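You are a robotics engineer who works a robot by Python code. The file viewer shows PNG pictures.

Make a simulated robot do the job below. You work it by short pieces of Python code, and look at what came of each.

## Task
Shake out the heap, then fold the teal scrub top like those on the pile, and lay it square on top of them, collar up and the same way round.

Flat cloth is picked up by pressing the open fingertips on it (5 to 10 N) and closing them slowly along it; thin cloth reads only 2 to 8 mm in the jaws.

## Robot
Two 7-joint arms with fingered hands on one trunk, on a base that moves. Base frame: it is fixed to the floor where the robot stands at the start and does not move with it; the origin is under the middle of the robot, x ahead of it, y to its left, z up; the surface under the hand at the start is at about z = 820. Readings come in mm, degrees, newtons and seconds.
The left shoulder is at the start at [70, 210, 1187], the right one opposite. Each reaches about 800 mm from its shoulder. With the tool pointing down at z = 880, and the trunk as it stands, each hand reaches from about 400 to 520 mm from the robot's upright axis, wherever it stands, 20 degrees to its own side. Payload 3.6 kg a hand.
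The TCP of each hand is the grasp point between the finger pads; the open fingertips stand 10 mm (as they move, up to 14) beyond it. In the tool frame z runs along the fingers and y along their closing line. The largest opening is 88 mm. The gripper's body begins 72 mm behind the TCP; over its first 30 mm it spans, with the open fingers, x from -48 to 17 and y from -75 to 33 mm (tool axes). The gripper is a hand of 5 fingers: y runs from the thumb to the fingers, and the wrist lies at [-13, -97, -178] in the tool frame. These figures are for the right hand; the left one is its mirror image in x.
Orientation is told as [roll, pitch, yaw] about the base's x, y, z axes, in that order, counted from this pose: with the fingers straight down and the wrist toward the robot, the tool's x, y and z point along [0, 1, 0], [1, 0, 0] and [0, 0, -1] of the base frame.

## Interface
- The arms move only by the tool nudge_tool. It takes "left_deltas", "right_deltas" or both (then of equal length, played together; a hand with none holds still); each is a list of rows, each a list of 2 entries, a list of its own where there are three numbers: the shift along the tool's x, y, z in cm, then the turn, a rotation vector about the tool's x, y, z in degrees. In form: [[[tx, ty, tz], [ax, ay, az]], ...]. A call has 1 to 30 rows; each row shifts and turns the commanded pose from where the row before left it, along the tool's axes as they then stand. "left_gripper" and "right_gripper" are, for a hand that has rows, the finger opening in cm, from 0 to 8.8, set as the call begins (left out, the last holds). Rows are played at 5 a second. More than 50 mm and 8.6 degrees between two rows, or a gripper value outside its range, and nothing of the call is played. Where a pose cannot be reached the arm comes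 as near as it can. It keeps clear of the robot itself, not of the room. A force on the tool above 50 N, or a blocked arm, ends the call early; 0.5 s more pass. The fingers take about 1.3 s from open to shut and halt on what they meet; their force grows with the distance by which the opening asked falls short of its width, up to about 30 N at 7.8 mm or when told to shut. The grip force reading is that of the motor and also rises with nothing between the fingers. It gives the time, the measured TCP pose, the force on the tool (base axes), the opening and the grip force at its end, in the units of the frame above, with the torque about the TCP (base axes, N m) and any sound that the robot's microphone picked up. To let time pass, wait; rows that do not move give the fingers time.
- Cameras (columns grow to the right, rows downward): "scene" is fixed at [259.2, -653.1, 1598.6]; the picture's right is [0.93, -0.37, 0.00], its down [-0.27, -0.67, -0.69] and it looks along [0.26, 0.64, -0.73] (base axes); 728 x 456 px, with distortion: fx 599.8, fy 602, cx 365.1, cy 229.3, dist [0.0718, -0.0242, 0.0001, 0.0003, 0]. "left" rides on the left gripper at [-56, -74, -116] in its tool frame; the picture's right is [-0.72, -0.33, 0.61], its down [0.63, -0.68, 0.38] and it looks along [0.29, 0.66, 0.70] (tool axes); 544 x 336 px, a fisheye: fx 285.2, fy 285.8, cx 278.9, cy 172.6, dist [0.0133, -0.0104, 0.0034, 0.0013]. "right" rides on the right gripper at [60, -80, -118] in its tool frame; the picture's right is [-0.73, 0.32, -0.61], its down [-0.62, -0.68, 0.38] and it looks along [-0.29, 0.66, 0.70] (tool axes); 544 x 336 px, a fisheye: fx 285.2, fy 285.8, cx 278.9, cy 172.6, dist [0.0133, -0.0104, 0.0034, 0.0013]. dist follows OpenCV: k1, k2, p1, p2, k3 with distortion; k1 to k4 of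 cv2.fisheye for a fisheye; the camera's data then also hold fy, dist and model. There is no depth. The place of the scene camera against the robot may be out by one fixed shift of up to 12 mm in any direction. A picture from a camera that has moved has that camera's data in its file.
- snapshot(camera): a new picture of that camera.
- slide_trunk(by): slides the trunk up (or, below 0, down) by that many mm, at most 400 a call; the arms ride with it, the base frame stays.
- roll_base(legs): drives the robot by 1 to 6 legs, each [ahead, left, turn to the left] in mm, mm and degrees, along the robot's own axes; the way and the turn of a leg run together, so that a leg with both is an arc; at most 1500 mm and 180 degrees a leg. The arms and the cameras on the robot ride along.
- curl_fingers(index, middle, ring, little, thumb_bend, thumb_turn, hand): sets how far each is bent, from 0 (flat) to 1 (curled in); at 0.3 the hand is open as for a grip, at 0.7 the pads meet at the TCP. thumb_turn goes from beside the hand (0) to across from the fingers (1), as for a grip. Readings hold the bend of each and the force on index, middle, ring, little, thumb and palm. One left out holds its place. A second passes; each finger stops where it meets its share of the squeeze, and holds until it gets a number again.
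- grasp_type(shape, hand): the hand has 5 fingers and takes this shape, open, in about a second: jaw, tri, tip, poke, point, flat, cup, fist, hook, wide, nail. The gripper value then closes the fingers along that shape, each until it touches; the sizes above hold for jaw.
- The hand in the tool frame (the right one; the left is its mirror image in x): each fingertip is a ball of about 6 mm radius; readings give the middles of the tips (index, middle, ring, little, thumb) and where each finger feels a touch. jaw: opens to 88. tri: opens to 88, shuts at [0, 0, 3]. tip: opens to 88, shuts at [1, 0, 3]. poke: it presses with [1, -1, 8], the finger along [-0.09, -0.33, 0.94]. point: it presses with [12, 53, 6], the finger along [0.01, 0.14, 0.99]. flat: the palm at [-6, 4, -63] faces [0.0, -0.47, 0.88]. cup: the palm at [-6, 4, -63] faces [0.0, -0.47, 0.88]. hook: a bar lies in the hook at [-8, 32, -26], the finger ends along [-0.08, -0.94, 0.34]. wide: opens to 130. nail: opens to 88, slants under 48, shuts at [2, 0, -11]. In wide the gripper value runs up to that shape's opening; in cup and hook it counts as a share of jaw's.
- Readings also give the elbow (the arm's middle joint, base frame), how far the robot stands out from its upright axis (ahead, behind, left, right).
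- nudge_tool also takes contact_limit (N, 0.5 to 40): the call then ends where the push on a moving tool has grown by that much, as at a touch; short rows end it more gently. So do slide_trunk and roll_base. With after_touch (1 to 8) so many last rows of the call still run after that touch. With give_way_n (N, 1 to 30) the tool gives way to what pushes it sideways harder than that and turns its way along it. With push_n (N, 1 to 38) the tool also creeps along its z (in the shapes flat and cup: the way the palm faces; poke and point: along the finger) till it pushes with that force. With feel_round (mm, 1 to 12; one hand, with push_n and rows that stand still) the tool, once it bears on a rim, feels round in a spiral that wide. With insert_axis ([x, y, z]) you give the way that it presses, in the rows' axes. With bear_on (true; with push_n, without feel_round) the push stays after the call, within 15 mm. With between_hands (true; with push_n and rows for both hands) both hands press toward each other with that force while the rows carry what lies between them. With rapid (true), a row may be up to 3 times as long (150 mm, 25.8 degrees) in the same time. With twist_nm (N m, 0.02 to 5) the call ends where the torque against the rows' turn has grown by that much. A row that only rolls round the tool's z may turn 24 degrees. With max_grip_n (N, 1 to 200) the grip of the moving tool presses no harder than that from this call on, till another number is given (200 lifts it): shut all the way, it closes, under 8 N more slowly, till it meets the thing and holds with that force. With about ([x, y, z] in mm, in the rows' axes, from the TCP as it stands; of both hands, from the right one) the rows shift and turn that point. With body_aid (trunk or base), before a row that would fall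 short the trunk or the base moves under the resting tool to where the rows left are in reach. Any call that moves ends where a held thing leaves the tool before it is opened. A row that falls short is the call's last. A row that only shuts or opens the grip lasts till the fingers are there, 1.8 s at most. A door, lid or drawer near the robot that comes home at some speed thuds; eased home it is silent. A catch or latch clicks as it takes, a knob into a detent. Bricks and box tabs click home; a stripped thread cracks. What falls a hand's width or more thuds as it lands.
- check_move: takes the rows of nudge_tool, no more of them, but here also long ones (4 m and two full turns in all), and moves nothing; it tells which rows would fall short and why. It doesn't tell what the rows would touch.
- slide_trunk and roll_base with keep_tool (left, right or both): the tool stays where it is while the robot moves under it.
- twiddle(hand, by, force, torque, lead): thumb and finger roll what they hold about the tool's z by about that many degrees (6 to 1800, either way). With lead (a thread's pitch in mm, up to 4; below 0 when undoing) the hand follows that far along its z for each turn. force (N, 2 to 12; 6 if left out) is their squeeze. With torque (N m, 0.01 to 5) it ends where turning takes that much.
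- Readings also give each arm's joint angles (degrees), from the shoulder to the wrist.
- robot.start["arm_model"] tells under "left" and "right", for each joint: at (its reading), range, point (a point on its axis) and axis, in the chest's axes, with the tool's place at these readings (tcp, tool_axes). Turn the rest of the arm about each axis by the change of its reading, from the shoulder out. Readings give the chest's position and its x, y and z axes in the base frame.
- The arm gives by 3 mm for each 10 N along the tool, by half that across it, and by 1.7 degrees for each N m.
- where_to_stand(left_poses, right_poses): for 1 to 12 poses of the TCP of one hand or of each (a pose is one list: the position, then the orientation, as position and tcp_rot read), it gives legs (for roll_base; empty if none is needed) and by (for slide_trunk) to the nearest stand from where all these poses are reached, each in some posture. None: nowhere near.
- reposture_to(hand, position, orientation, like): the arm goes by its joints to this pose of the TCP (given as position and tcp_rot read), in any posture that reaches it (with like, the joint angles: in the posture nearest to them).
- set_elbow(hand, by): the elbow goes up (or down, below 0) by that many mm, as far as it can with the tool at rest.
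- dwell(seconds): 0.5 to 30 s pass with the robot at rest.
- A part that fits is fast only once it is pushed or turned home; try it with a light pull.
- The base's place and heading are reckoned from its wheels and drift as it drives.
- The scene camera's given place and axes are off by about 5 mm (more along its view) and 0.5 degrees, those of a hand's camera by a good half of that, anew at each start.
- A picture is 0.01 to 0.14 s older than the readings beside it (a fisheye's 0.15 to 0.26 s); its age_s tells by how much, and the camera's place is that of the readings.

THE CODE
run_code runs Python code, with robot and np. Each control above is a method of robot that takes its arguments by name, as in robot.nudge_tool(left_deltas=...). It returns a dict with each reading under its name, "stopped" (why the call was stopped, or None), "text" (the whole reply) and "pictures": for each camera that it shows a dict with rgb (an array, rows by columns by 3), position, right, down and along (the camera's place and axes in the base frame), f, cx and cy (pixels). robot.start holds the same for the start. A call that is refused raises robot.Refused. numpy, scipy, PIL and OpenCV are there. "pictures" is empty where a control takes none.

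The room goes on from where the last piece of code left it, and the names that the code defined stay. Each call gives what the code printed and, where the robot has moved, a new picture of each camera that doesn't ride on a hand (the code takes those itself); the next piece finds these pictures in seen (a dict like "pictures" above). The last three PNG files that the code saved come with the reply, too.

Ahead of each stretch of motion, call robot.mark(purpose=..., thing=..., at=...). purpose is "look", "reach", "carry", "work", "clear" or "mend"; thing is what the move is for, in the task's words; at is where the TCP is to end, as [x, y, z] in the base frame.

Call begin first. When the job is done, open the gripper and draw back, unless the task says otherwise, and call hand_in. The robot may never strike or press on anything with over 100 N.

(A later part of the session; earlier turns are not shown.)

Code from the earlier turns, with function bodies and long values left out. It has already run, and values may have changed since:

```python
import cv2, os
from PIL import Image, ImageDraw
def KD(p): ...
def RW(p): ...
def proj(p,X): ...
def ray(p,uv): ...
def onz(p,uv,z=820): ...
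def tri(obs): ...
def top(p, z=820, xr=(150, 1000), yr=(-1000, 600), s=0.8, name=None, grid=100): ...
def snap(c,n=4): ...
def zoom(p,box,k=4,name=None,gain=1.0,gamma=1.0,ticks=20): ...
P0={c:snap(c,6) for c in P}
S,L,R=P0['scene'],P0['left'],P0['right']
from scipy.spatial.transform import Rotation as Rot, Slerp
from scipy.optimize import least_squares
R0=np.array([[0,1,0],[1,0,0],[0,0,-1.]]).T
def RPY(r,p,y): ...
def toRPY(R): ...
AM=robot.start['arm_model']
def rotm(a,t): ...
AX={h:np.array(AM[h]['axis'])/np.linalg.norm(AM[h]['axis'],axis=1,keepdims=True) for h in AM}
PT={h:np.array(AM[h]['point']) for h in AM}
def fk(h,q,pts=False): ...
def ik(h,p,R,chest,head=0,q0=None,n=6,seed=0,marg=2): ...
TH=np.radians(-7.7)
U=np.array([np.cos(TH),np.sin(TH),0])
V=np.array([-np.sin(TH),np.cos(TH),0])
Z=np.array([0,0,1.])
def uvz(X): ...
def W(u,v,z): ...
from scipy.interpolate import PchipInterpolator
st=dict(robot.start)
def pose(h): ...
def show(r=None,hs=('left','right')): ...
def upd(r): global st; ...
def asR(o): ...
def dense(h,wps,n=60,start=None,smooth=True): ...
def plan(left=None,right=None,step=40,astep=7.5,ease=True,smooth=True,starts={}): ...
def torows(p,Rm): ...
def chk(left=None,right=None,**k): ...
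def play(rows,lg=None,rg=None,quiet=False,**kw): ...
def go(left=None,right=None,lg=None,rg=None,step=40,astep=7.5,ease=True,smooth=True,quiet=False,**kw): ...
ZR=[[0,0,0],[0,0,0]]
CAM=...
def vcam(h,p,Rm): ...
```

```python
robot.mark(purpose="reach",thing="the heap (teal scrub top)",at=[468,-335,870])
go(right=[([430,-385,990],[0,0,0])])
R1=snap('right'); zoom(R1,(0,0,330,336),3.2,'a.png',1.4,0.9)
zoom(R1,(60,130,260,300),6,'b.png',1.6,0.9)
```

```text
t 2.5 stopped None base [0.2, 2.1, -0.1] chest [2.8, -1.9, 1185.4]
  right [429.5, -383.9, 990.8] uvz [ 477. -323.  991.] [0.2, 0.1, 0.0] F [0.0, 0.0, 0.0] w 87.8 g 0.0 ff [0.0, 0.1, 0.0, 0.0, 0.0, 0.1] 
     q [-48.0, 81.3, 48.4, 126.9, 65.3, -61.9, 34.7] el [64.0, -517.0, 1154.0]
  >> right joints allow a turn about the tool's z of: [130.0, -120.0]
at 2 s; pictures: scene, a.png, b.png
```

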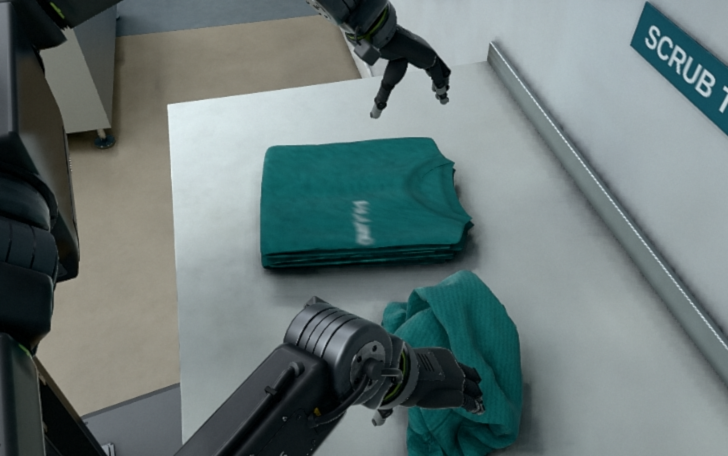

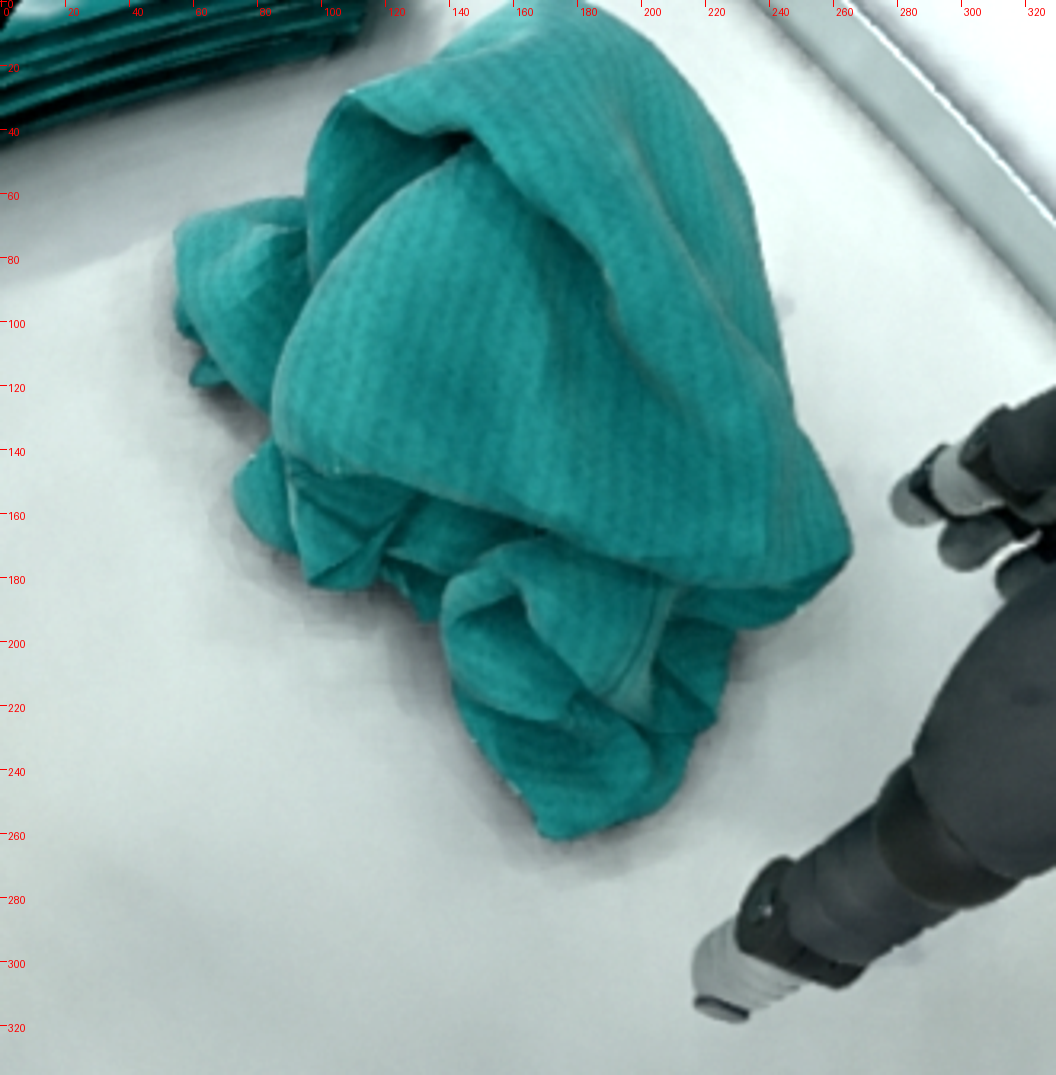

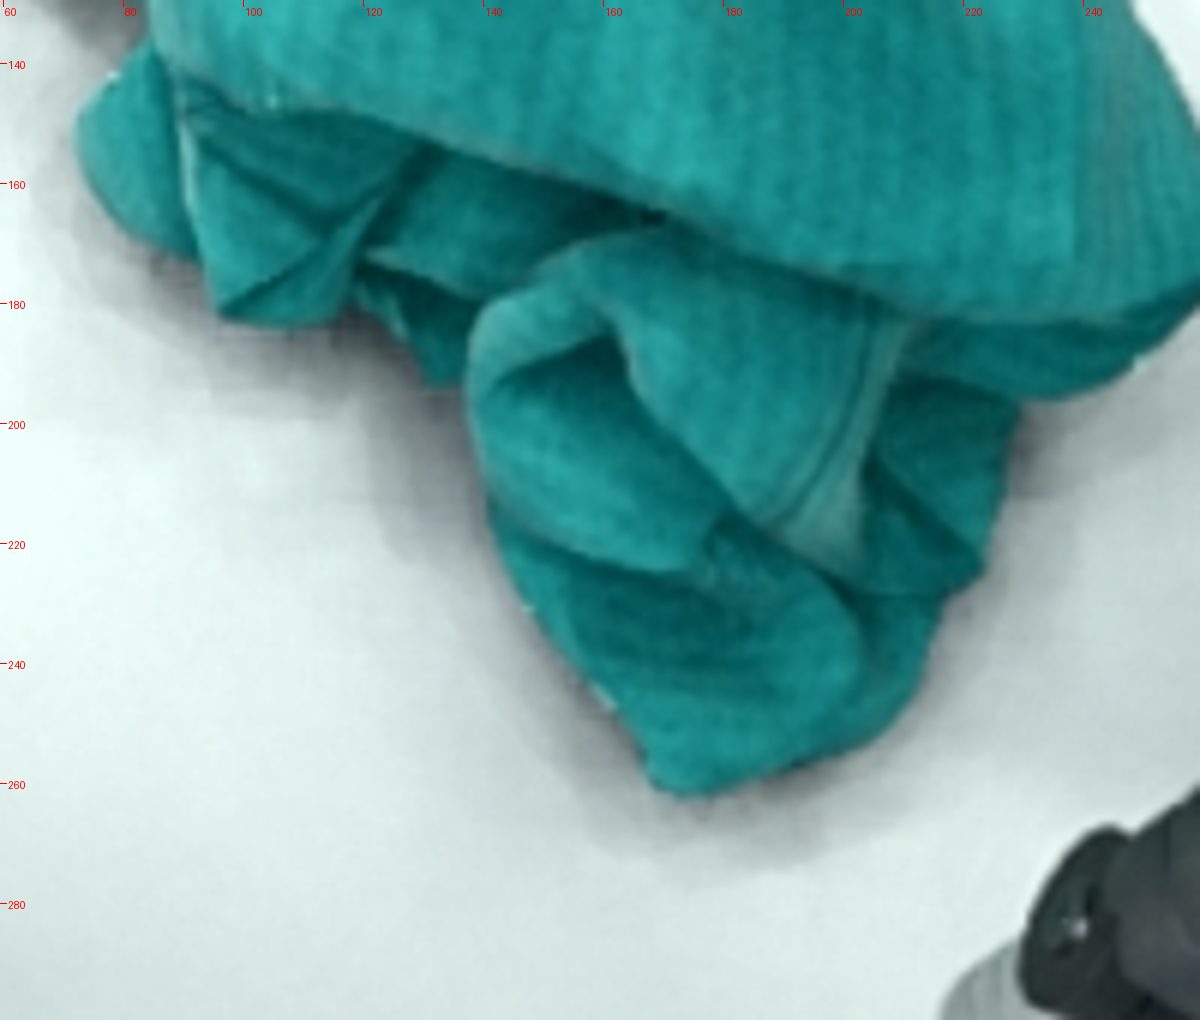

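```python
for nm,a,b in [('loop',(138,107),(160,184)),('seam bot',(153,133),(186,217)),('seam top',(167,110),(204,181)),('ridge low',(166,147),(203,223)),('corner',(141,164),(170,261)),('hood',(111,17.5),(108,28)),('big edge',(210,111),(265,170)),('x',(186,103),(238,173)),('pt2',(99,109.5),(96,181))]:
    X,e=tri([(R,a),(R1,b)]);print(nm,X.round(),np.round(e,1),proj(S,X).round())
def drawpts(p,pts,box,k,name,gain=1.4,gamma=0.9):
    im=zoom(p,box,k,None,gain,gamma); d=ImageDraw.Draw(im)
    for i,uv in enumerate(proj(p,pts)):
        x,y=(uv[0]-box[0]+.5)*k,(uv[1]-box[1]+.5)*k; d.ellipse([x-4,y-4,x+4,y+4],outline=(255,0,0)); d.text((x+5,y-5),str(i),fill=(255,255,0))
    im.save(name)
def tips(h,p,o,w=88):
    Rm=asR(o);s=1 if h=='right' else -1; a=w/2+6
    return np.array(p)+np.array([[0,0,0],[5*s,a,2],[-9*s,a,3],[-23*s,a,0],[-36*s,a,-15],[0,-a,1]])@Rm.T
drawpts(R1,tips('right',[465,-350,850],[0,0,70],65),(60,130,260,300),5,'a.png')
```

```text
loop [ 461. -324.  887.] [0.3 0.3] [[416. 395.]]
seam bot [ 463. -362.  861.] [0.5 0.5] [[428. 431.]]
seam top [ 496. -355.  879.] [0.2 0.2] [[451. 410.]]
ridge low [ 487. -387.  820.] [1.8 1.8] [[451. 456.]]
corner [ 426. -376.  832.] [0.3 0.3] [[406. 461.]]
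hood [ 546. -173.  901.] [0. 0.] [[425. 283.]]
big edge [ 557. -405.  877.] [1.9 1.9] [[513. 429.]]
x [ 506. -372.  909.] [0.7 0.7] [[467. 408.]]
pt2 [ 440. -273.  846.] [0.3 0.3] [[385. 383.]]
at 2 s; pictures: a.png
```

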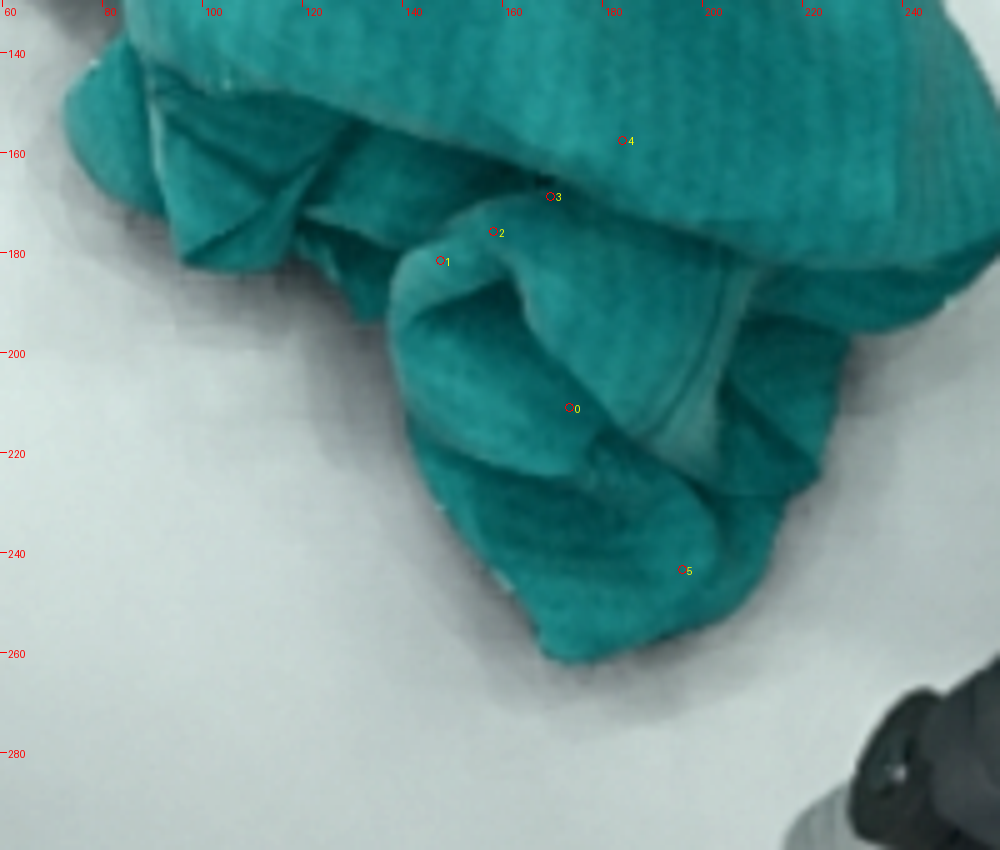

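```python
wp=[([440,-358,925],[0,0,72]),([452,-347,848],[0,0,85])]
r=chk(right=wp)
if 'every row' in r['text']:
    go(right=wp,rg=7.2)
    R2=snap('right',2); zoom(R2,(0,0,544,336),2,'a.png',1.4,0.9)
```

```text
13 rows: every row is in reach
right fingertips at the last pose, as now bent (base frame): [[451.0, -298.0, 846.0], [465.0, -298.0, 845.0], [479.0, -299.0, 848.0], [491.0, -303.0, 864.0], [447.0, -397.0, 847.0]]
t 6.3 stopped None base [0.2, 2.1, -0.1] chest [3.2, -1.8, 1186.4]
  right [451.4, -346.8, 848.5] uvz [ 494. -283.  848.] [0.0, -0.1, 85.2] F [2.3, -2.6, 3.1] w 72.0 g 0.1 ff [0.0, 0.0, 0.0, 0.1, 0.1, 0.1] 
     q [31.1, 64.6, -39.2, 86.6, 105.2, -74.3, -79.9] el [166.0, -479.0, 1071.0]
  >> right joints allow a turn about the tool's z of: [120.0, -20.0]
at 7 s; pictures: scene, a.png
```

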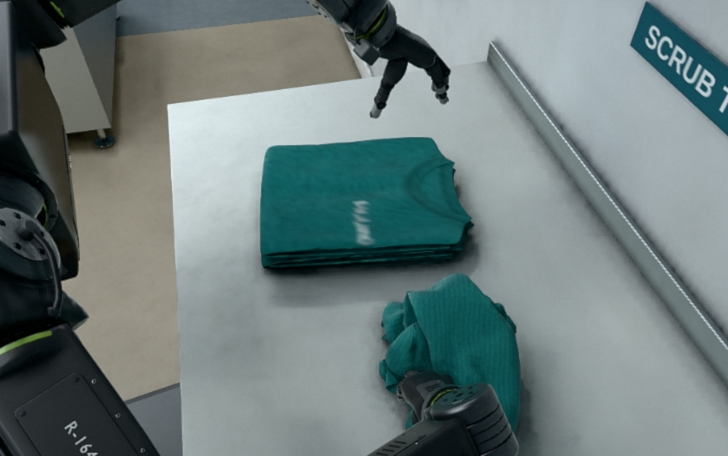

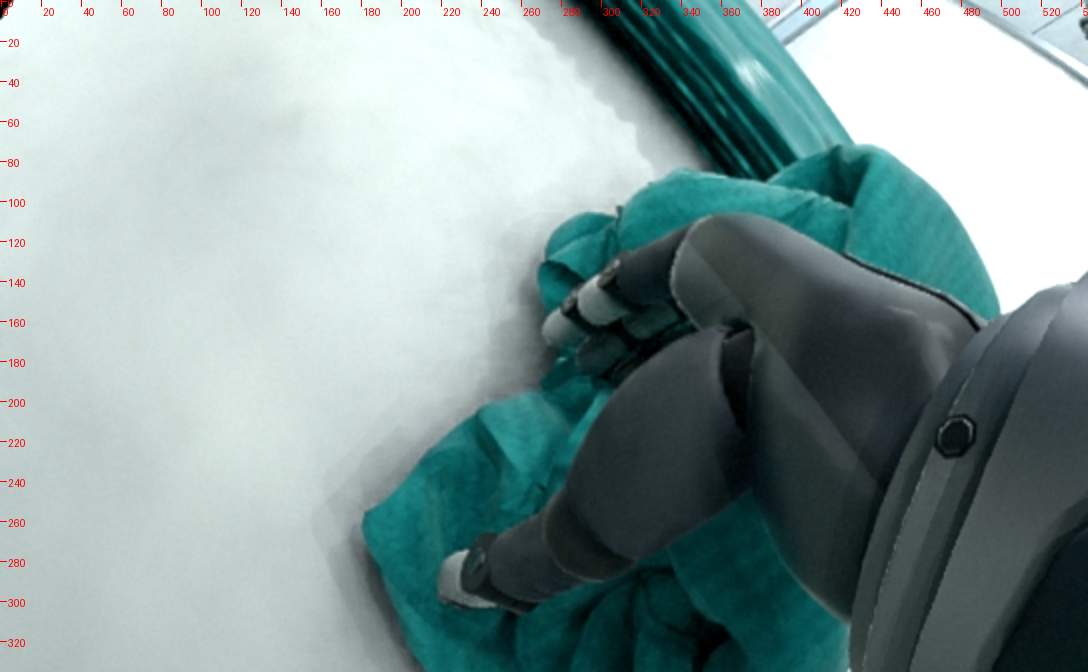

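```python
go(right=[([452,-347,838],None)],step=10,contact_limit=6)
play({'right':[ZR]*8},rg=0)
R2=snap('right',2); zoom(R2,(0,0,544,336),2,'a.png',1.4,0.9)
# occlusion masks of the hand cameras
def handmask(p):
    g=p['rgb'].astype(int); m=(g.max(2)<95)&(np.abs(g[...,1]-g[...,0])<22)
    m=cv2.morphologyEx(m.astype(np.uint8),cv2.MORPH_CLOSE,np.ones((9,9))); return cv2.dilate(m,np.ones((9,9)))
ML=np.zeros((336,544),np.uint8); cv2.fillPoly(ML,[np.array([[0,135],[130,118],[190,98],[260,125],[290,160],[270,190],[300,260],[355,295],[355,336],[0,336]])],1)
MR=np.zeros((336,544),np.uint8); cv2.fillPoly(MR,[np.array([[544,135],[420,120],[365,100],[300,130],[272,155],[295,195],[280,235],[212,295],[215,325],[300,300],[380,255],[430,336],[544,336]])],1)
MASK={'left':ML,'right':MR}
def vis(h,p,o,pts):
    c=vcam(h,p,o); uv=proj(c,pts); ok=(uv[:,0]>5)&(uv[:,0]<539)&(uv[:,1]>5)&(uv[:,1]<331)
    u=np.clip(uv[:,0],0,543).astype(int);v=np.clip(uv[:,1],0,335).astype(int)
    return ok&(MASK[h][v,u]==0)
pts=np.array([[500+dx,-230+dy,z] for z in range(850,1650,50) for dx,dy in((0,0),(100,0),(-100,0))])
res=[]
for pos in ([400,150,1200],[450,200,1250],[380,220,1200],[480,180,1150]):
  for roll in range(-90,91,15):
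    for pit in range(-90,1,15):
      for yaw in range(-120,31,15):
        res.append((vis('left',pos,[roll,pit,yaw],pts).mean(),pos,[roll,pit,yaw]))
res.sort(key=lambda a:-a[0]); 
for x in res[:25]: print(x)
```

```text
t 7.4 stopped None base [0.2, 2.1, -0.1] chest [3.1, -1.7, 1187.0]
  right [452.2, -347.5, 838.7] uvz [ 495. -284.  839.] [-0.2, 0.2, 85.1] F [-0.3, -0.2, 1.7] w 72.0 g 0.1 ff [0.0, 0.0, 0.0, 0.0, 0.0, 0.0] 
     q [33.0, 65.0, -43.6, 85.5, 106.4, -71.9, -81.4] el [168.0, -480.0, 1075.0]
  >> right joints allow a turn about the tool's z of: [120.0, -70.0]
t 9.7 stopped None base [0.2, 2.1, -0.1] chest [3.3, -1.7, 1186.9]
  right [452.2, -347.5, 838.4] uvz [ 495. -284.  838.] [-0.1, 0.3, 85.1] F [0.5, 0.3, 1.3] w 17.2 g 0.2 ff [0.1, 0.0, 0.0, 0.1, 0.0, 0.1] 
     q [33.1, 65.0, -43.7, 85.5, 106.3, -71.9, -81.3] el [168.0, -480.0, 1075.0]
  >> right joints allow a turn about the tool's z of: [120.0, -70.0]
(np.float64(1.0), [380, 220, 1200], [-15, -60, -60])
(np.float64(1.0), [380, 220, 1200], [0, -60, -75])
(np.float64(1.0), [380, 220, 1200], [30, -45, -90])
(np.float64(0.9791666666666666), [450, 200, 1250], [0, -60, -75])
(np.float64(0.9791666666666666), [450, 200, 1250], [15, -60, -90])
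(np.float64(0.9791666666666666), [380, 220, 1200], [30, -60, -90])
(np.float64(0.9791666666666666), [380, 220, 1200], [45, -45, -90])
(np.float64(0.9791666666666666), [380, 220, 1200], [45, -30, -90])
(np.float64(0.9791666666666666), [480, 180, 1150], [15, -60, -90])
(np.float64(0.9583333333333334), [400, 150, 1200], [30, -60, -90])
(np.float64(0.9583333333333334), [400, 150, 1200], [45, -45, -90])
(np.float64(0.9583333333333334), [450, 200, 1250], [-15, -60, -60])
(np.float64(0.9583333333333334), [380, 220, 1200], [-30, -60, -45])
(np.float64(0.9583333333333334), [380, 220, 1200], [-30, -60, -30])
(np.float64(0.9583333333333334), [380, 220, 1200], [-15, -60, -45])
(np.float64(0.9583333333333334), [380, 220, 1200], [0, -60, -60])
(np.float64(0.9583333333333334), [380, 220, 1200], [15, -60, -75])
(np.float64(0.9583333333333334), [480, 180, 1150], [-30, -60, -60])
(np.float64(0.9583333333333334), [480, 180, 1150], [30, -60, -105])
(np.float64(0.9583333333333334), [480, 180, 1150], [45, -45, -105])
(np.float64(0.9583333333333334), [480, 180, 1150], [60, -45, -105])
(np.float64(0.9375), [400, 150, 1200], [-15, -60, -60])
(np.float64(0.9375), [450, 200, 1250], [15, -45, -90])
(np.float64(0.9375), [380, 220, 1200], [-45, -45, -30])
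(np.float64(0.9375), [480, 180, 1150], [-15, -60, -75])
at 10 s; pictures: scene, a.png
```

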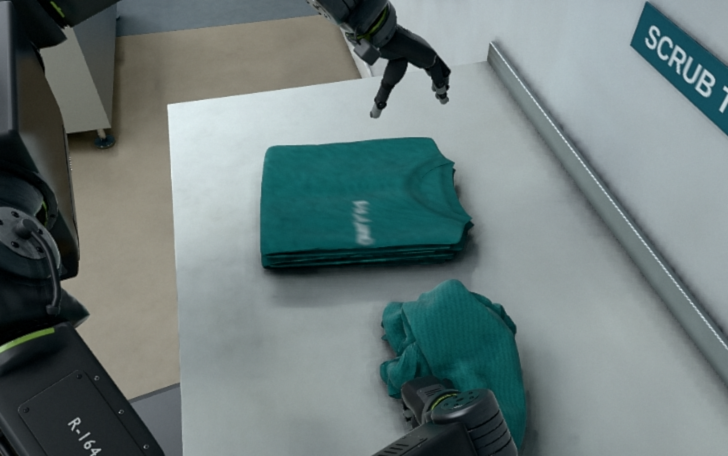

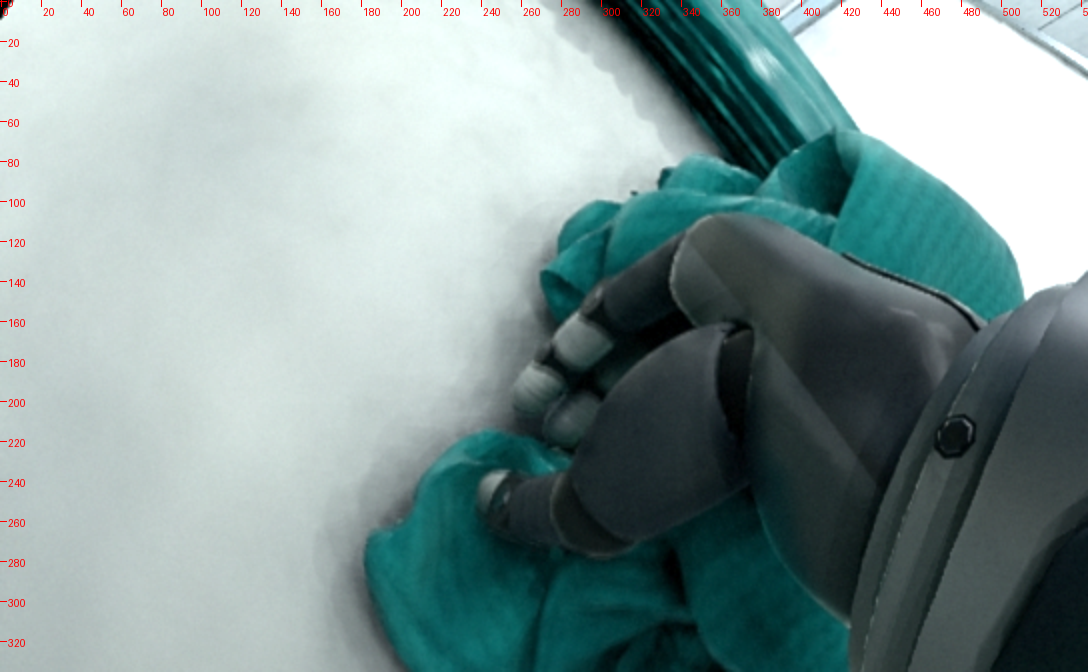

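```python
r=play({'right':[ZR]*3},rg=0)
print(r['text'])
R2=snap('right',2); zoom(R2,(150,100,400,336),4,'a.png',1.6,0.8)
```

```text
t 11.8 stopped None base [0.2, 2.1, -0.1] chest [3.4, -1.7, 1186.9]
  right [452.2, -347.5, 838.4] uvz [ 495. -284.  838.] [-0.1, 0.3, 85.1] F [0.1, 0.0, 1.1] w 0.0 g 30.5 ff [0.1, 0.1, 0.0, 0.0, 0.0, 0.0] 
     q [33.1, 65.0, -43.7, 85.5, 106.3, -71.9, -81.3] el [168.0, -480.0, 1075.0]
  >> right joints allow a turn about the tool's z of: [120.0, -70.0]
t: 11.8
left_position: [567.3, -39.7, 1117.8]
left_tcp_rot: [0.3, 0.1, 0.2]
left_ft_force: [-0.6, 0.4, 0.4]
left_mean force: [-0.4, 0.41, 0.54]
left_wrist_torque: [-0.04, -0.06, 0.0]
left_gripper_width: 87.6
left_gripper_force: 0.0
left_shape: jaw
left_bend: [0.3, 0.3, 0.3, 0.3, 0.3, 0.97]
left_finger forces: [0.0, 0.0, 0.1, 0.1, 0.0, 0.1]
left_fingertips: [[-4.9, 47.6, 2.6], [8.8, 50.2, 2.9], [23.0, 49.8, 0.4], [35.9, 47.5, -16.0], [-0.7, -50.0, 1.5]]
left_joint angles: [109.2, 12.0, -94.7, 86.6, 72.7, -81.1, 76.7]
left_elbow: [360.0, 246.0, 1285.0]
right_position: [452.2, -347.5, 838.4]
right_tcp_rot: [-0.1, 0.3, 85.1]
right_ft_force: [0.1, 0.0, 1.1]
right_mean force: [0.09, 0.2, 1.04]
right_wrist_torque: [0.0, 0.0, 0.02]
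right_gripper_width: 0.0
right_gripper_force: 30.5
right_shape: jaw
right_bend: [0.71, 0.71, 0.72, 0.72, 0.7, 1.0]
right_finger forces: [0.1, 0.1, 0.0, 0.0, 0.0, 0.0]
right_fingertips: [[6.1, 1.2, 2.9], [-9.8, 2.2, 4.1], [-22.9, -1.2, -0.5], [-36.1, -0.3, -10.1], [0.0, -8.8, 3.4]]
right_joint angles: [33.1, 65.0, -43.7, 85.5, 106.3, -71.9, -81.3]
right_elbow: [168.0, -480.0, 1075.0]
right joints allow a turn about the tool's z of: [120.0, -70.0]
trunk travel left (down, up): [-722.0, 217.0]
robot x, y, heading: [0.2, 2.1, -0.1]
stands out: [630.0, 270.0, 300.0, 550.0]
chest position: [3.4, -1.7, 1186.9]
chest axes: [[1.0, 0.0, -0.0028], [0.0, 1.0, 0.0014], [0.0028, -0.0014, 1.0]]
at 12 s; pictures: scene, a.png
```

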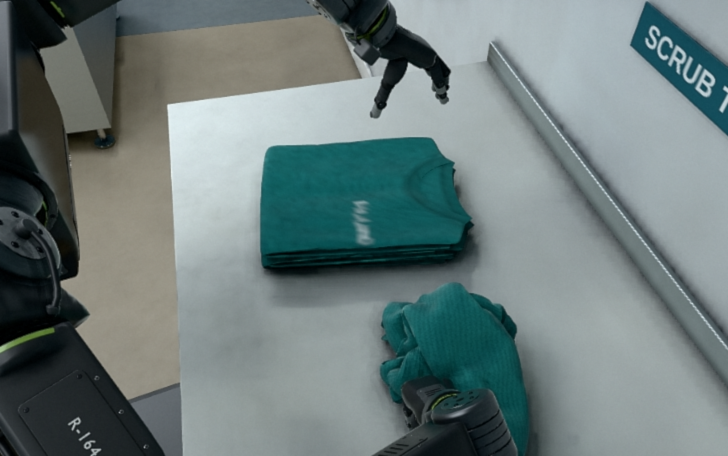

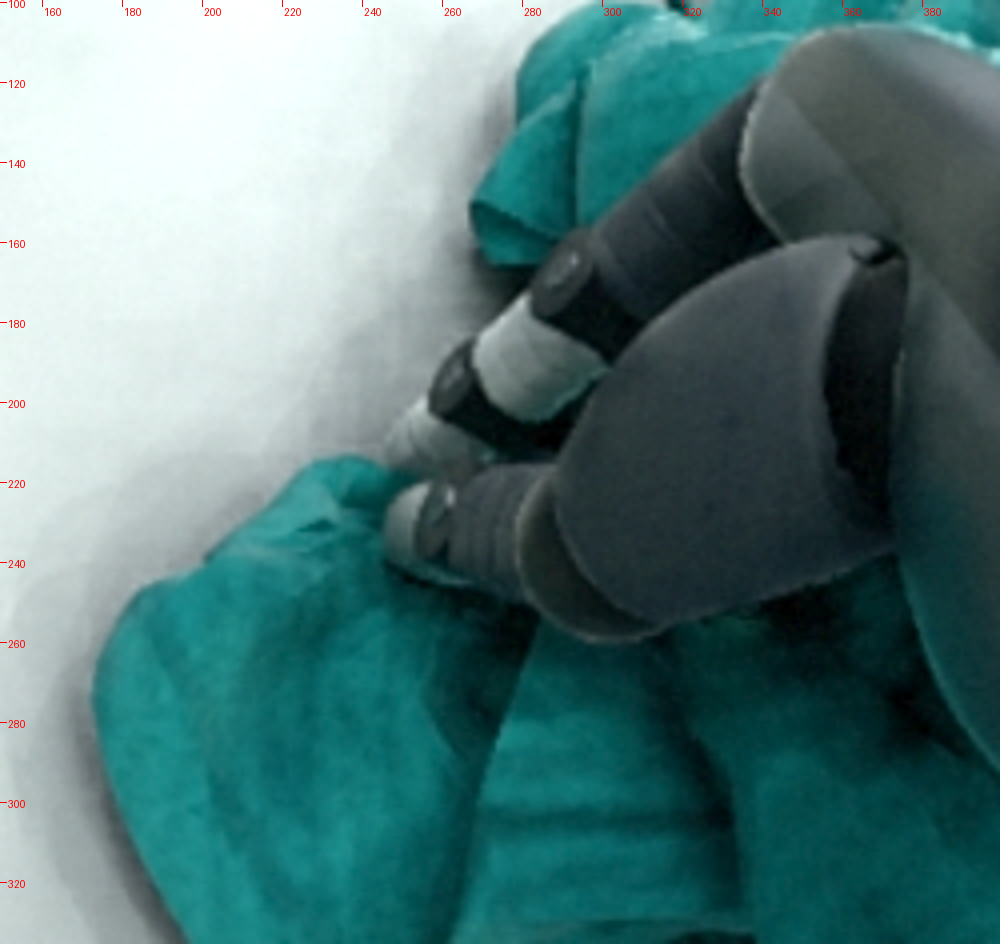

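```python
robot.mark(purpose="work",thing="shake out the heap",at=[500,-230,1600])
go(right=[([452,-347,885],None)],step=25)
R2=snap('right',2); zoom(R2,(0,0,544,336),2,'a.png',1.4,0.9)
```

```text
t 12.7 stopped None base [0.2, 2.1, -0.1] chest [3.3, -1.8, 1186.3]
  right [451.9, -347.4, 884.6] uvz [ 494. -284.  885.] [-0.1, 0.3, 85.1] F [-0.1, -0.6, -0.7] w 0.0 g 29.8 ff [0.1, 0.0, 0.0, 0.0, 0.1, 0.0] 
     q [38.9, 69.3, -46.2, 90.1, 109.6, -73.9, -77.1] el [166.0, -490.0, 1099.0]
  >> right joints allow a turn about the tool's z of: [120.0, -10.0]
at 13 s; pictures: scene, a.png
```

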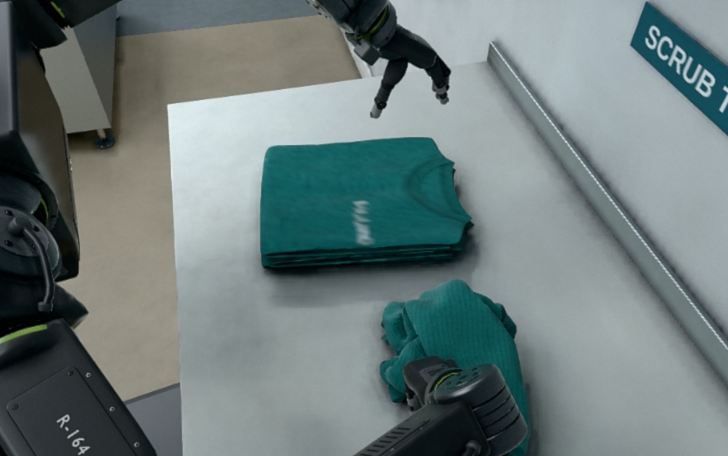

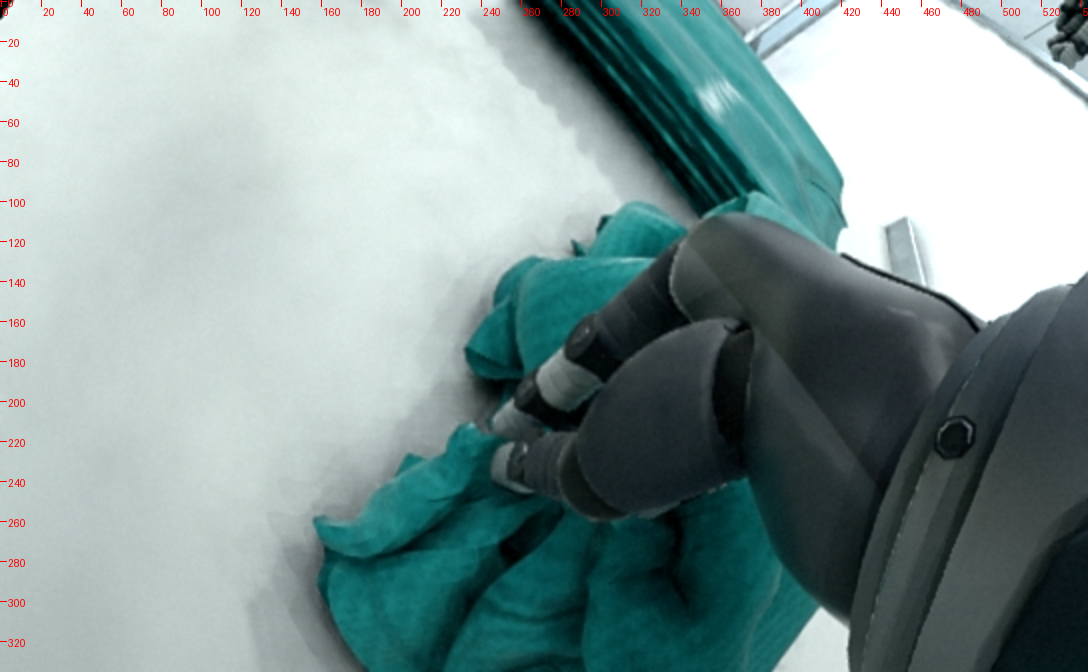

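```python
wr=[([470,-335,1100],[0,-20,70]),([490,-300,1350],[0,-60,50]),([500,-260,1620],[0,-90,35])]
wl=[([520,60,1150],[0,-20,-30]),([450,150,1180],[10,-40,-60]),([400,200,1200],[15,-55,-82])]
r=chk(left=wl,right=wr)
print(r.keys())
```

```text
20 rows: every row is in reach
left fingertips at the last pose, as now bent (base frame): [[399.0, 170.0, 1239.0], [412.0, 174.0, 1241.0], [424.0, 181.0, 1245.0], [430.0, 198.0, 1254.0], [395.0, 229.0, 1159.0]]
right fingertips at the last pose, as now bent (base frame): [[498.0, -255.0, 1621.0], [509.0, -267.0, 1622.0], [512.0, -280.0, 1619.0], [511.0, -296.0, 1620.0], [501.0, -260.0, 1612.0]]
dict_keys(['stopped', 'text', 'every row is in reach', 'left fingertips at the last pose, as now bent (base frame)', 'right fingertips at the last pose, as now bent (base frame)', 'pictures'])
at 13 s; pictures: scene
```

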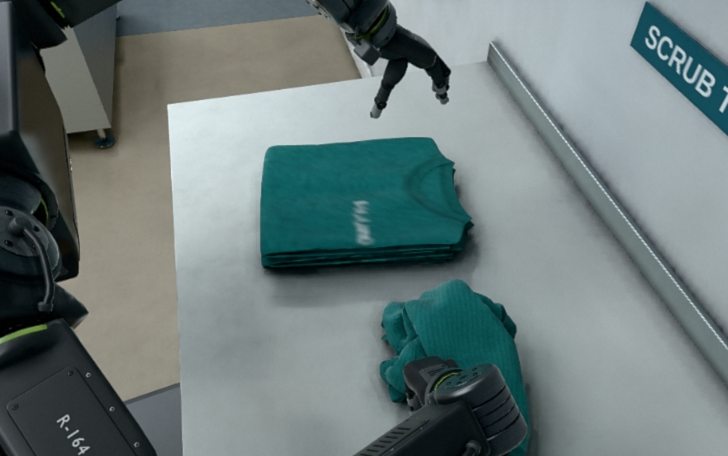

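```python
for p,pts in ((L,[(96,2),(60,58),(38,100),(24,150)]),(R,[(460,2),(495,55),(520,105),(531,140)])):
    d=ray(p,pts); c=uvz(p['position']); du=uvz(d); print(c.round(),np.degrees(np.arctan2(du[:,2],du[:,0])).round(1), (c[2]+(960-c[0])*du[:,2]/du[:,0]).round())
```

```text
[ 503.  -29. 1233.] [5.8 6.4 7.  5.9] [1280. 1285. 1290. 1281.]
[ 284. -384. 1217.] [4.9 5.2 5.1 4.4] [1275. 1278. 1277. 1269.]
at 13 s; pictures: none, as the robot has not moved
```

```python
go(left=[([490,100,1165],[5,-28,-42]),([400,200,1200],[15,-55,-82])],right=[([470,-335,1120],[0,-22,70]),([490,-300,1380],[0,-62,50])])
Lp=snap('left',2); Rp=snap('right',2)
zoom(Lp,(0,0,544,336),2,'a.png',1.3,0.9);zoom(Rp,(0,0,544,336),2,'b.png',1.3,0.9)
```

```text
t 18.1 stopped None base [0.2, 2.1, -0.1] chest [2.0, -0.3, 1185.1]
  left [404.1, 196.9, 1198.4] uvz [ 374.  249. 1198.] [13.2, -53.3, -78.1] F [-0.3, -2.2, 1.2] w 87.6 g 0.0 ff [0.0, 0.0, 0.0, 0.0, 0.0, 0.0] 
     q [157.7, 98.0, -144.7, 127.0, 163.0, -36.5, -74.3] el [82.0, 516.0, 1152.0]
  right [489.5, -300.7, 1379.9] uvz [ 525. -232. 1380.] [0.4, -62.0, 49.5] F [-4.8, -1.5, -2.3] w 0.0 g 29.9 ff [0.0, 0.0, 0.1, 0.1, 0.0, 0.0] 
     q [66.7, 75.9, -23.5, 98.4, 136.8, -43.9, -31.6] el [159.0, -505.0, 1176.0]
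  >> left hand out of reach, approached as far as the arm can: row 15 (row 15: joint 3, 5 at its end (1 is at the shoulder); short by 8.0 mm and 3.0 degrees) | left joints allow a turn about the tool's z of: [0.0, -30.0] | right joints allow a turn about the tool's z of: [90.0, -50.0]
at 19 s; pictures: scene, a.png, b.png
```

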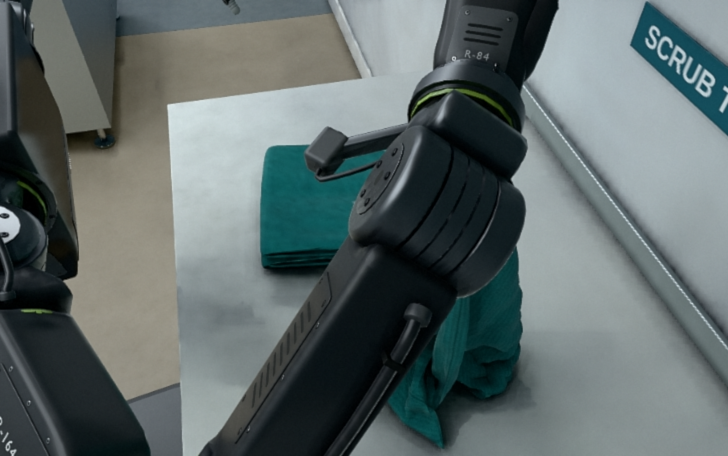

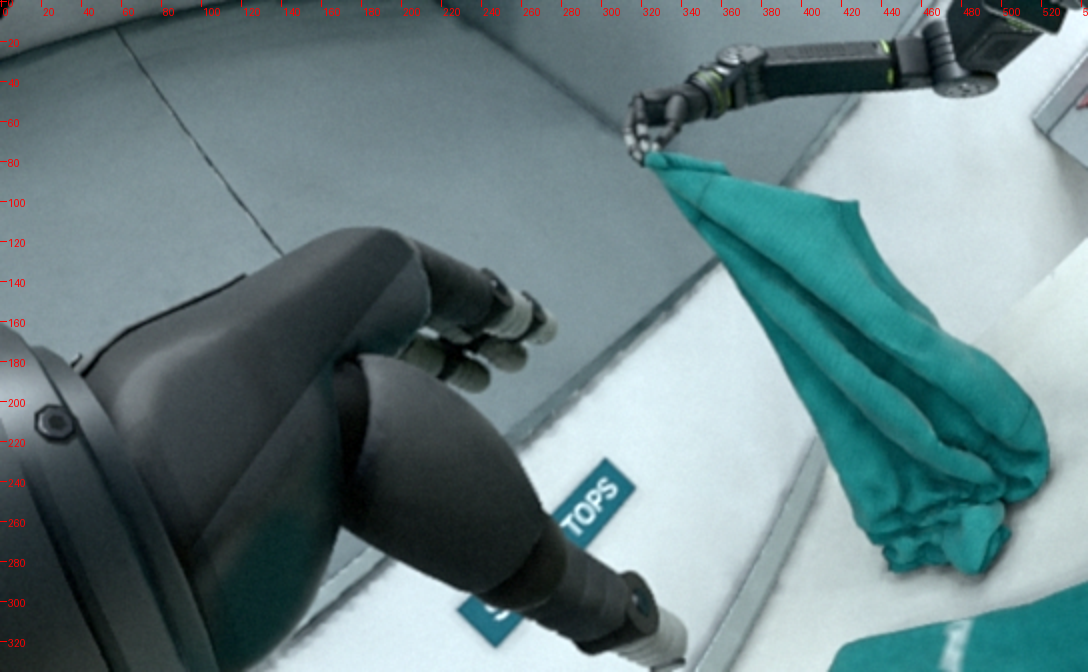

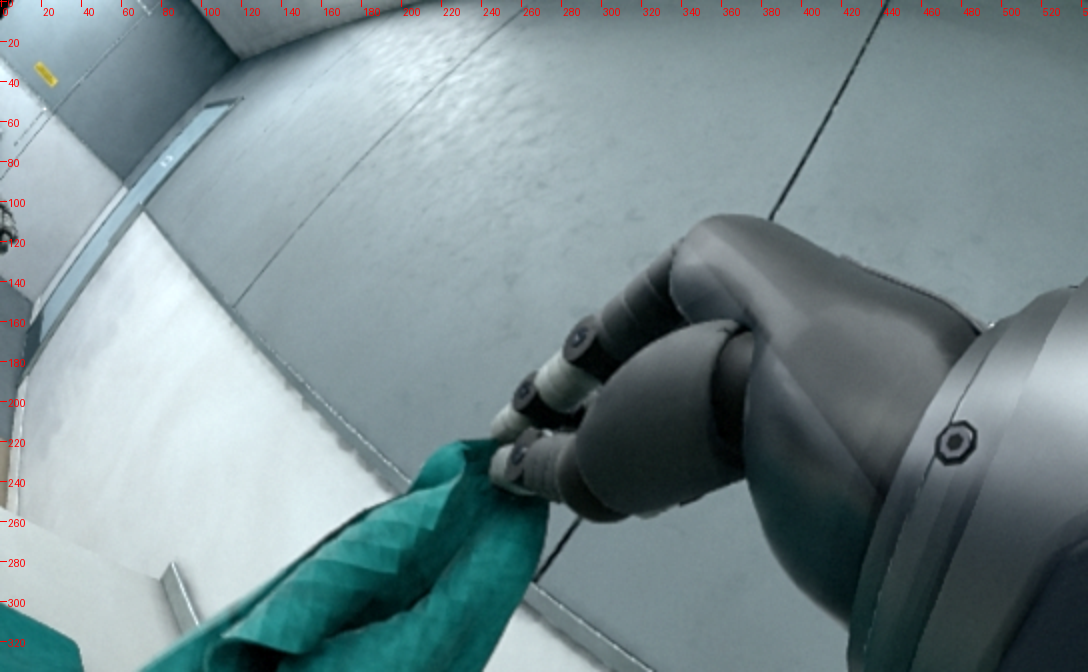

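```python
def wallview(p,c0,ax,sr=(-350,350),zr=(780,1800),s=1.0,name=None,gain=1.5,gamma=0.9,grid=100):
    ax=np.array(ax,float); ax/=np.linalg.norm(ax)
    Wd=int((sr[1]-sr[0])*s);H=int((zr[1]-zr[0])*s)
    a,z=np.meshgrid(sr[0]+np.arange(Wd)/s,zr[1]-np.arange(H)/s)
    X=np.array([c0[0],c0[1],0.])+a.ravel()[:,None]*ax+z.ravel()[:,None]*Z
    uv=proj(p,X).astype(np.float32)
    im=cv2.remap(p['rgb'],uv[:,0].reshape(H,Wd),uv[:,1].reshape(H,Wd),cv2.INTER_CUBIC)
    im=Image.fromarray((np.clip(im/255*gain,0,1)**gamma*255).astype(np.uint8)); d=ImageDraw.Draw(im)
    for zz in range(int(np.ceil(zr[0]/grid))*grid,zr[1],grid): v=(zr[1]-zz)*s; d.line([(0,v),(10,v)],fill=(255,0,0)); d.text((12,v-5),str(zz),fill=(255,0,0))
    for aa in range(int(np.ceil(sr[0]/grid))*grid,sr[1],grid): u=(aa-sr[0])*s; d.line([(u,0),(u,10)],fill=(255,0,0)); d.text((u+2,10),str(aa),fill=(255,0,0))
    if name: im.save(name)
    return im
def facing(p,c0):
    d=np.array([c0[0],c0[1],0])-p['position']*[1,1,0]; d/=np.linalg.norm(d); return np.cross(d,Z)
wr=[([495,-280,1560],[0,-80,42]),([490,-265,1730],[0,-100,35])]
r=chk(right=wr)
```

```text
10 rows: every row is in reach
right fingertips at the last pose, as now bent (base frame): [[488.0, -260.0, 1731.0], [498.0, -271.0, 1733.0], [502.0, -284.0, 1728.0], [501.0, -300.0, 1728.0], [492.0, -263.0, 1723.0]]
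at 21 s; pictures: scene
```

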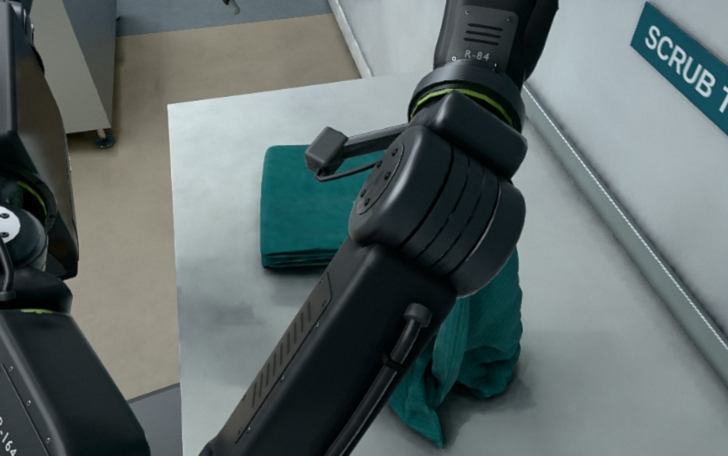

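```python
r=upd(robot.slide_trunk(by=190)); 
go(right=[([500,-260,1730],[0,-85,38])])
show(hs=('left',))
Lp=snap('left',3); Sp=snap('scene',3)
c0=st['right_position']
wallview(Lp,c0,facing(Lp,c0),name='a.png'); zoom(Lp,(0,0,544,336),2,'b.png',1.3,0.9)
```

```text
t 25.4 stopped None base [0.2, 2.1, -0.1] chest [2.6, -0.3, 1375.8]
  right [498.7, -259.3, 1731.5] uvz [ 529. -190. 1732.] [-2.2, -85.1, 40.3] F [-5.5, -1.3, -3.2] w 0.0 g 30.1 ff [0.0, 0.0, 0.0, 0.0, 0.0, 0.1] 
     q [97.0, 65.0, -42.2, 98.7, 94.5, -20.5, 8.3] el [214.0, -480.0, 1415.0]
  >> right joints allow a turn about the tool's z of: [0.0, 0.0]
t 25.4 stopped None base [0.2, 2.1, -0.1] chest [2.6, -0.3, 1375.8]
  left [404.4, 196.6, 1387.8] uvz [ 374.  249. 1388.] [13.1, -53.3, -78.0] F [-0.2, -2.2, 1.4] w 87.6 g 0.0 ff [0.0, 0.1, 0.0, 0.1, 0.0, 0.1] 
     q [158.4, 98.3, -145.5, 127.1, 162.5, -36.5, -74.0] el [82.0, 516.0, 1341.0]
  >> right joints allow a turn about the tool's z of: [0.0, 0.0]
at 26 s; pictures: scene, a.png, b.png
```

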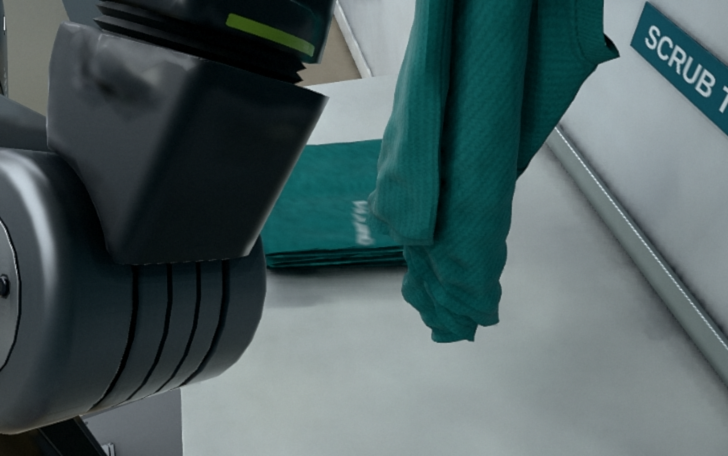

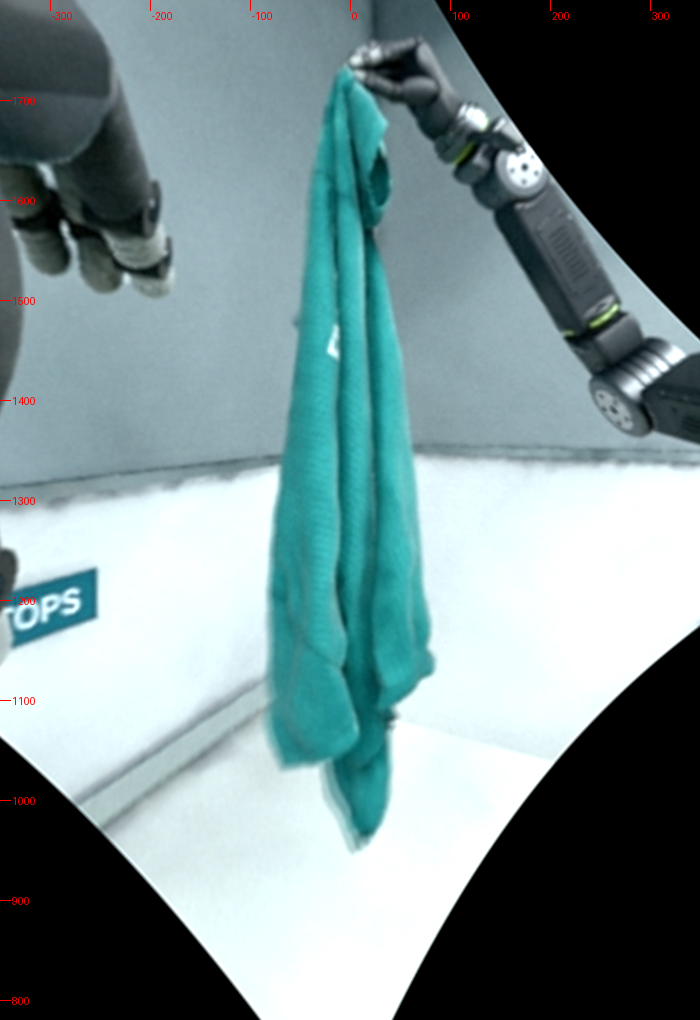

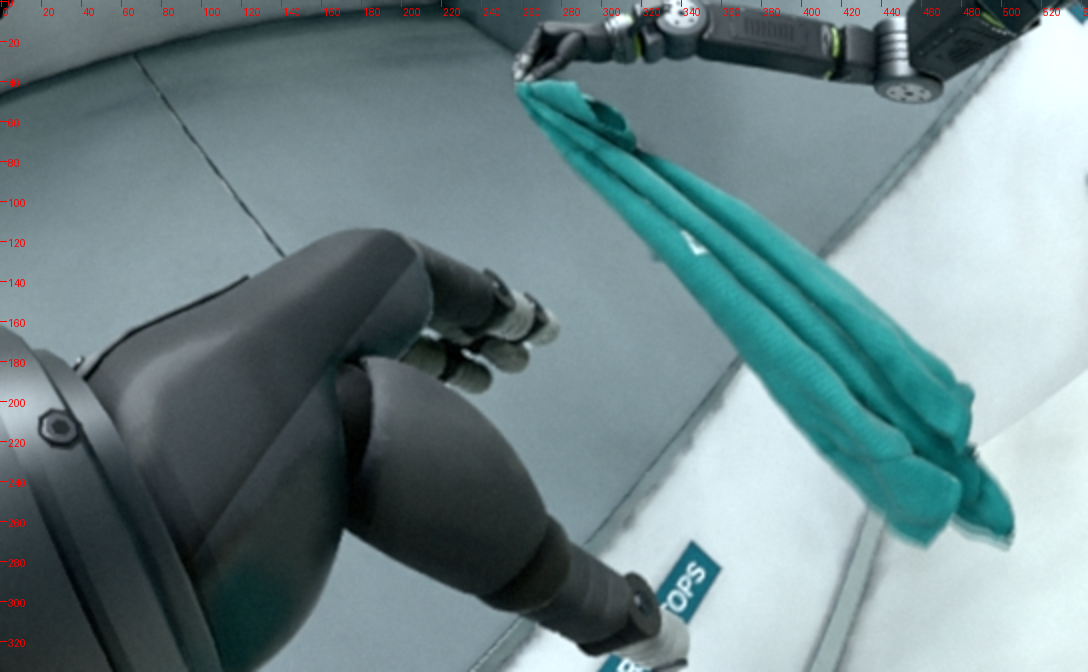

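```python
Lp=snap('left',4); Sp=snap('scene',4); Rp=snap('right',2)
a=wallview(Lp,c0,facing(Lp,c0),sr=(-130,130),zr=(920,1350),s=2.4,gain=1.6,grid=50)
b=wallview(Lp,c0,facing(Lp,c0),sr=(-130,130),zr=(1350,1780),s=2.4,gain=1.6,grid=50)
def hcat(ims,name):
    o=Image.new('RGB',(sum(i.width for i in ims),max(i.height for i in ims)));x=0
    for i in ims:o.paste(i,(x,0));x+=i.width
    o.save(name)
hcat([a,b],'a.png')
zoom(Sp,(350,0,640,360),3.2,'b.png',2.0,0.85)
zoom(Rp,(0,0,544,336),2,'c.png',1.3,0.9)
```

```text
at 31 s; pictures: a.png, b.png, c.png
```

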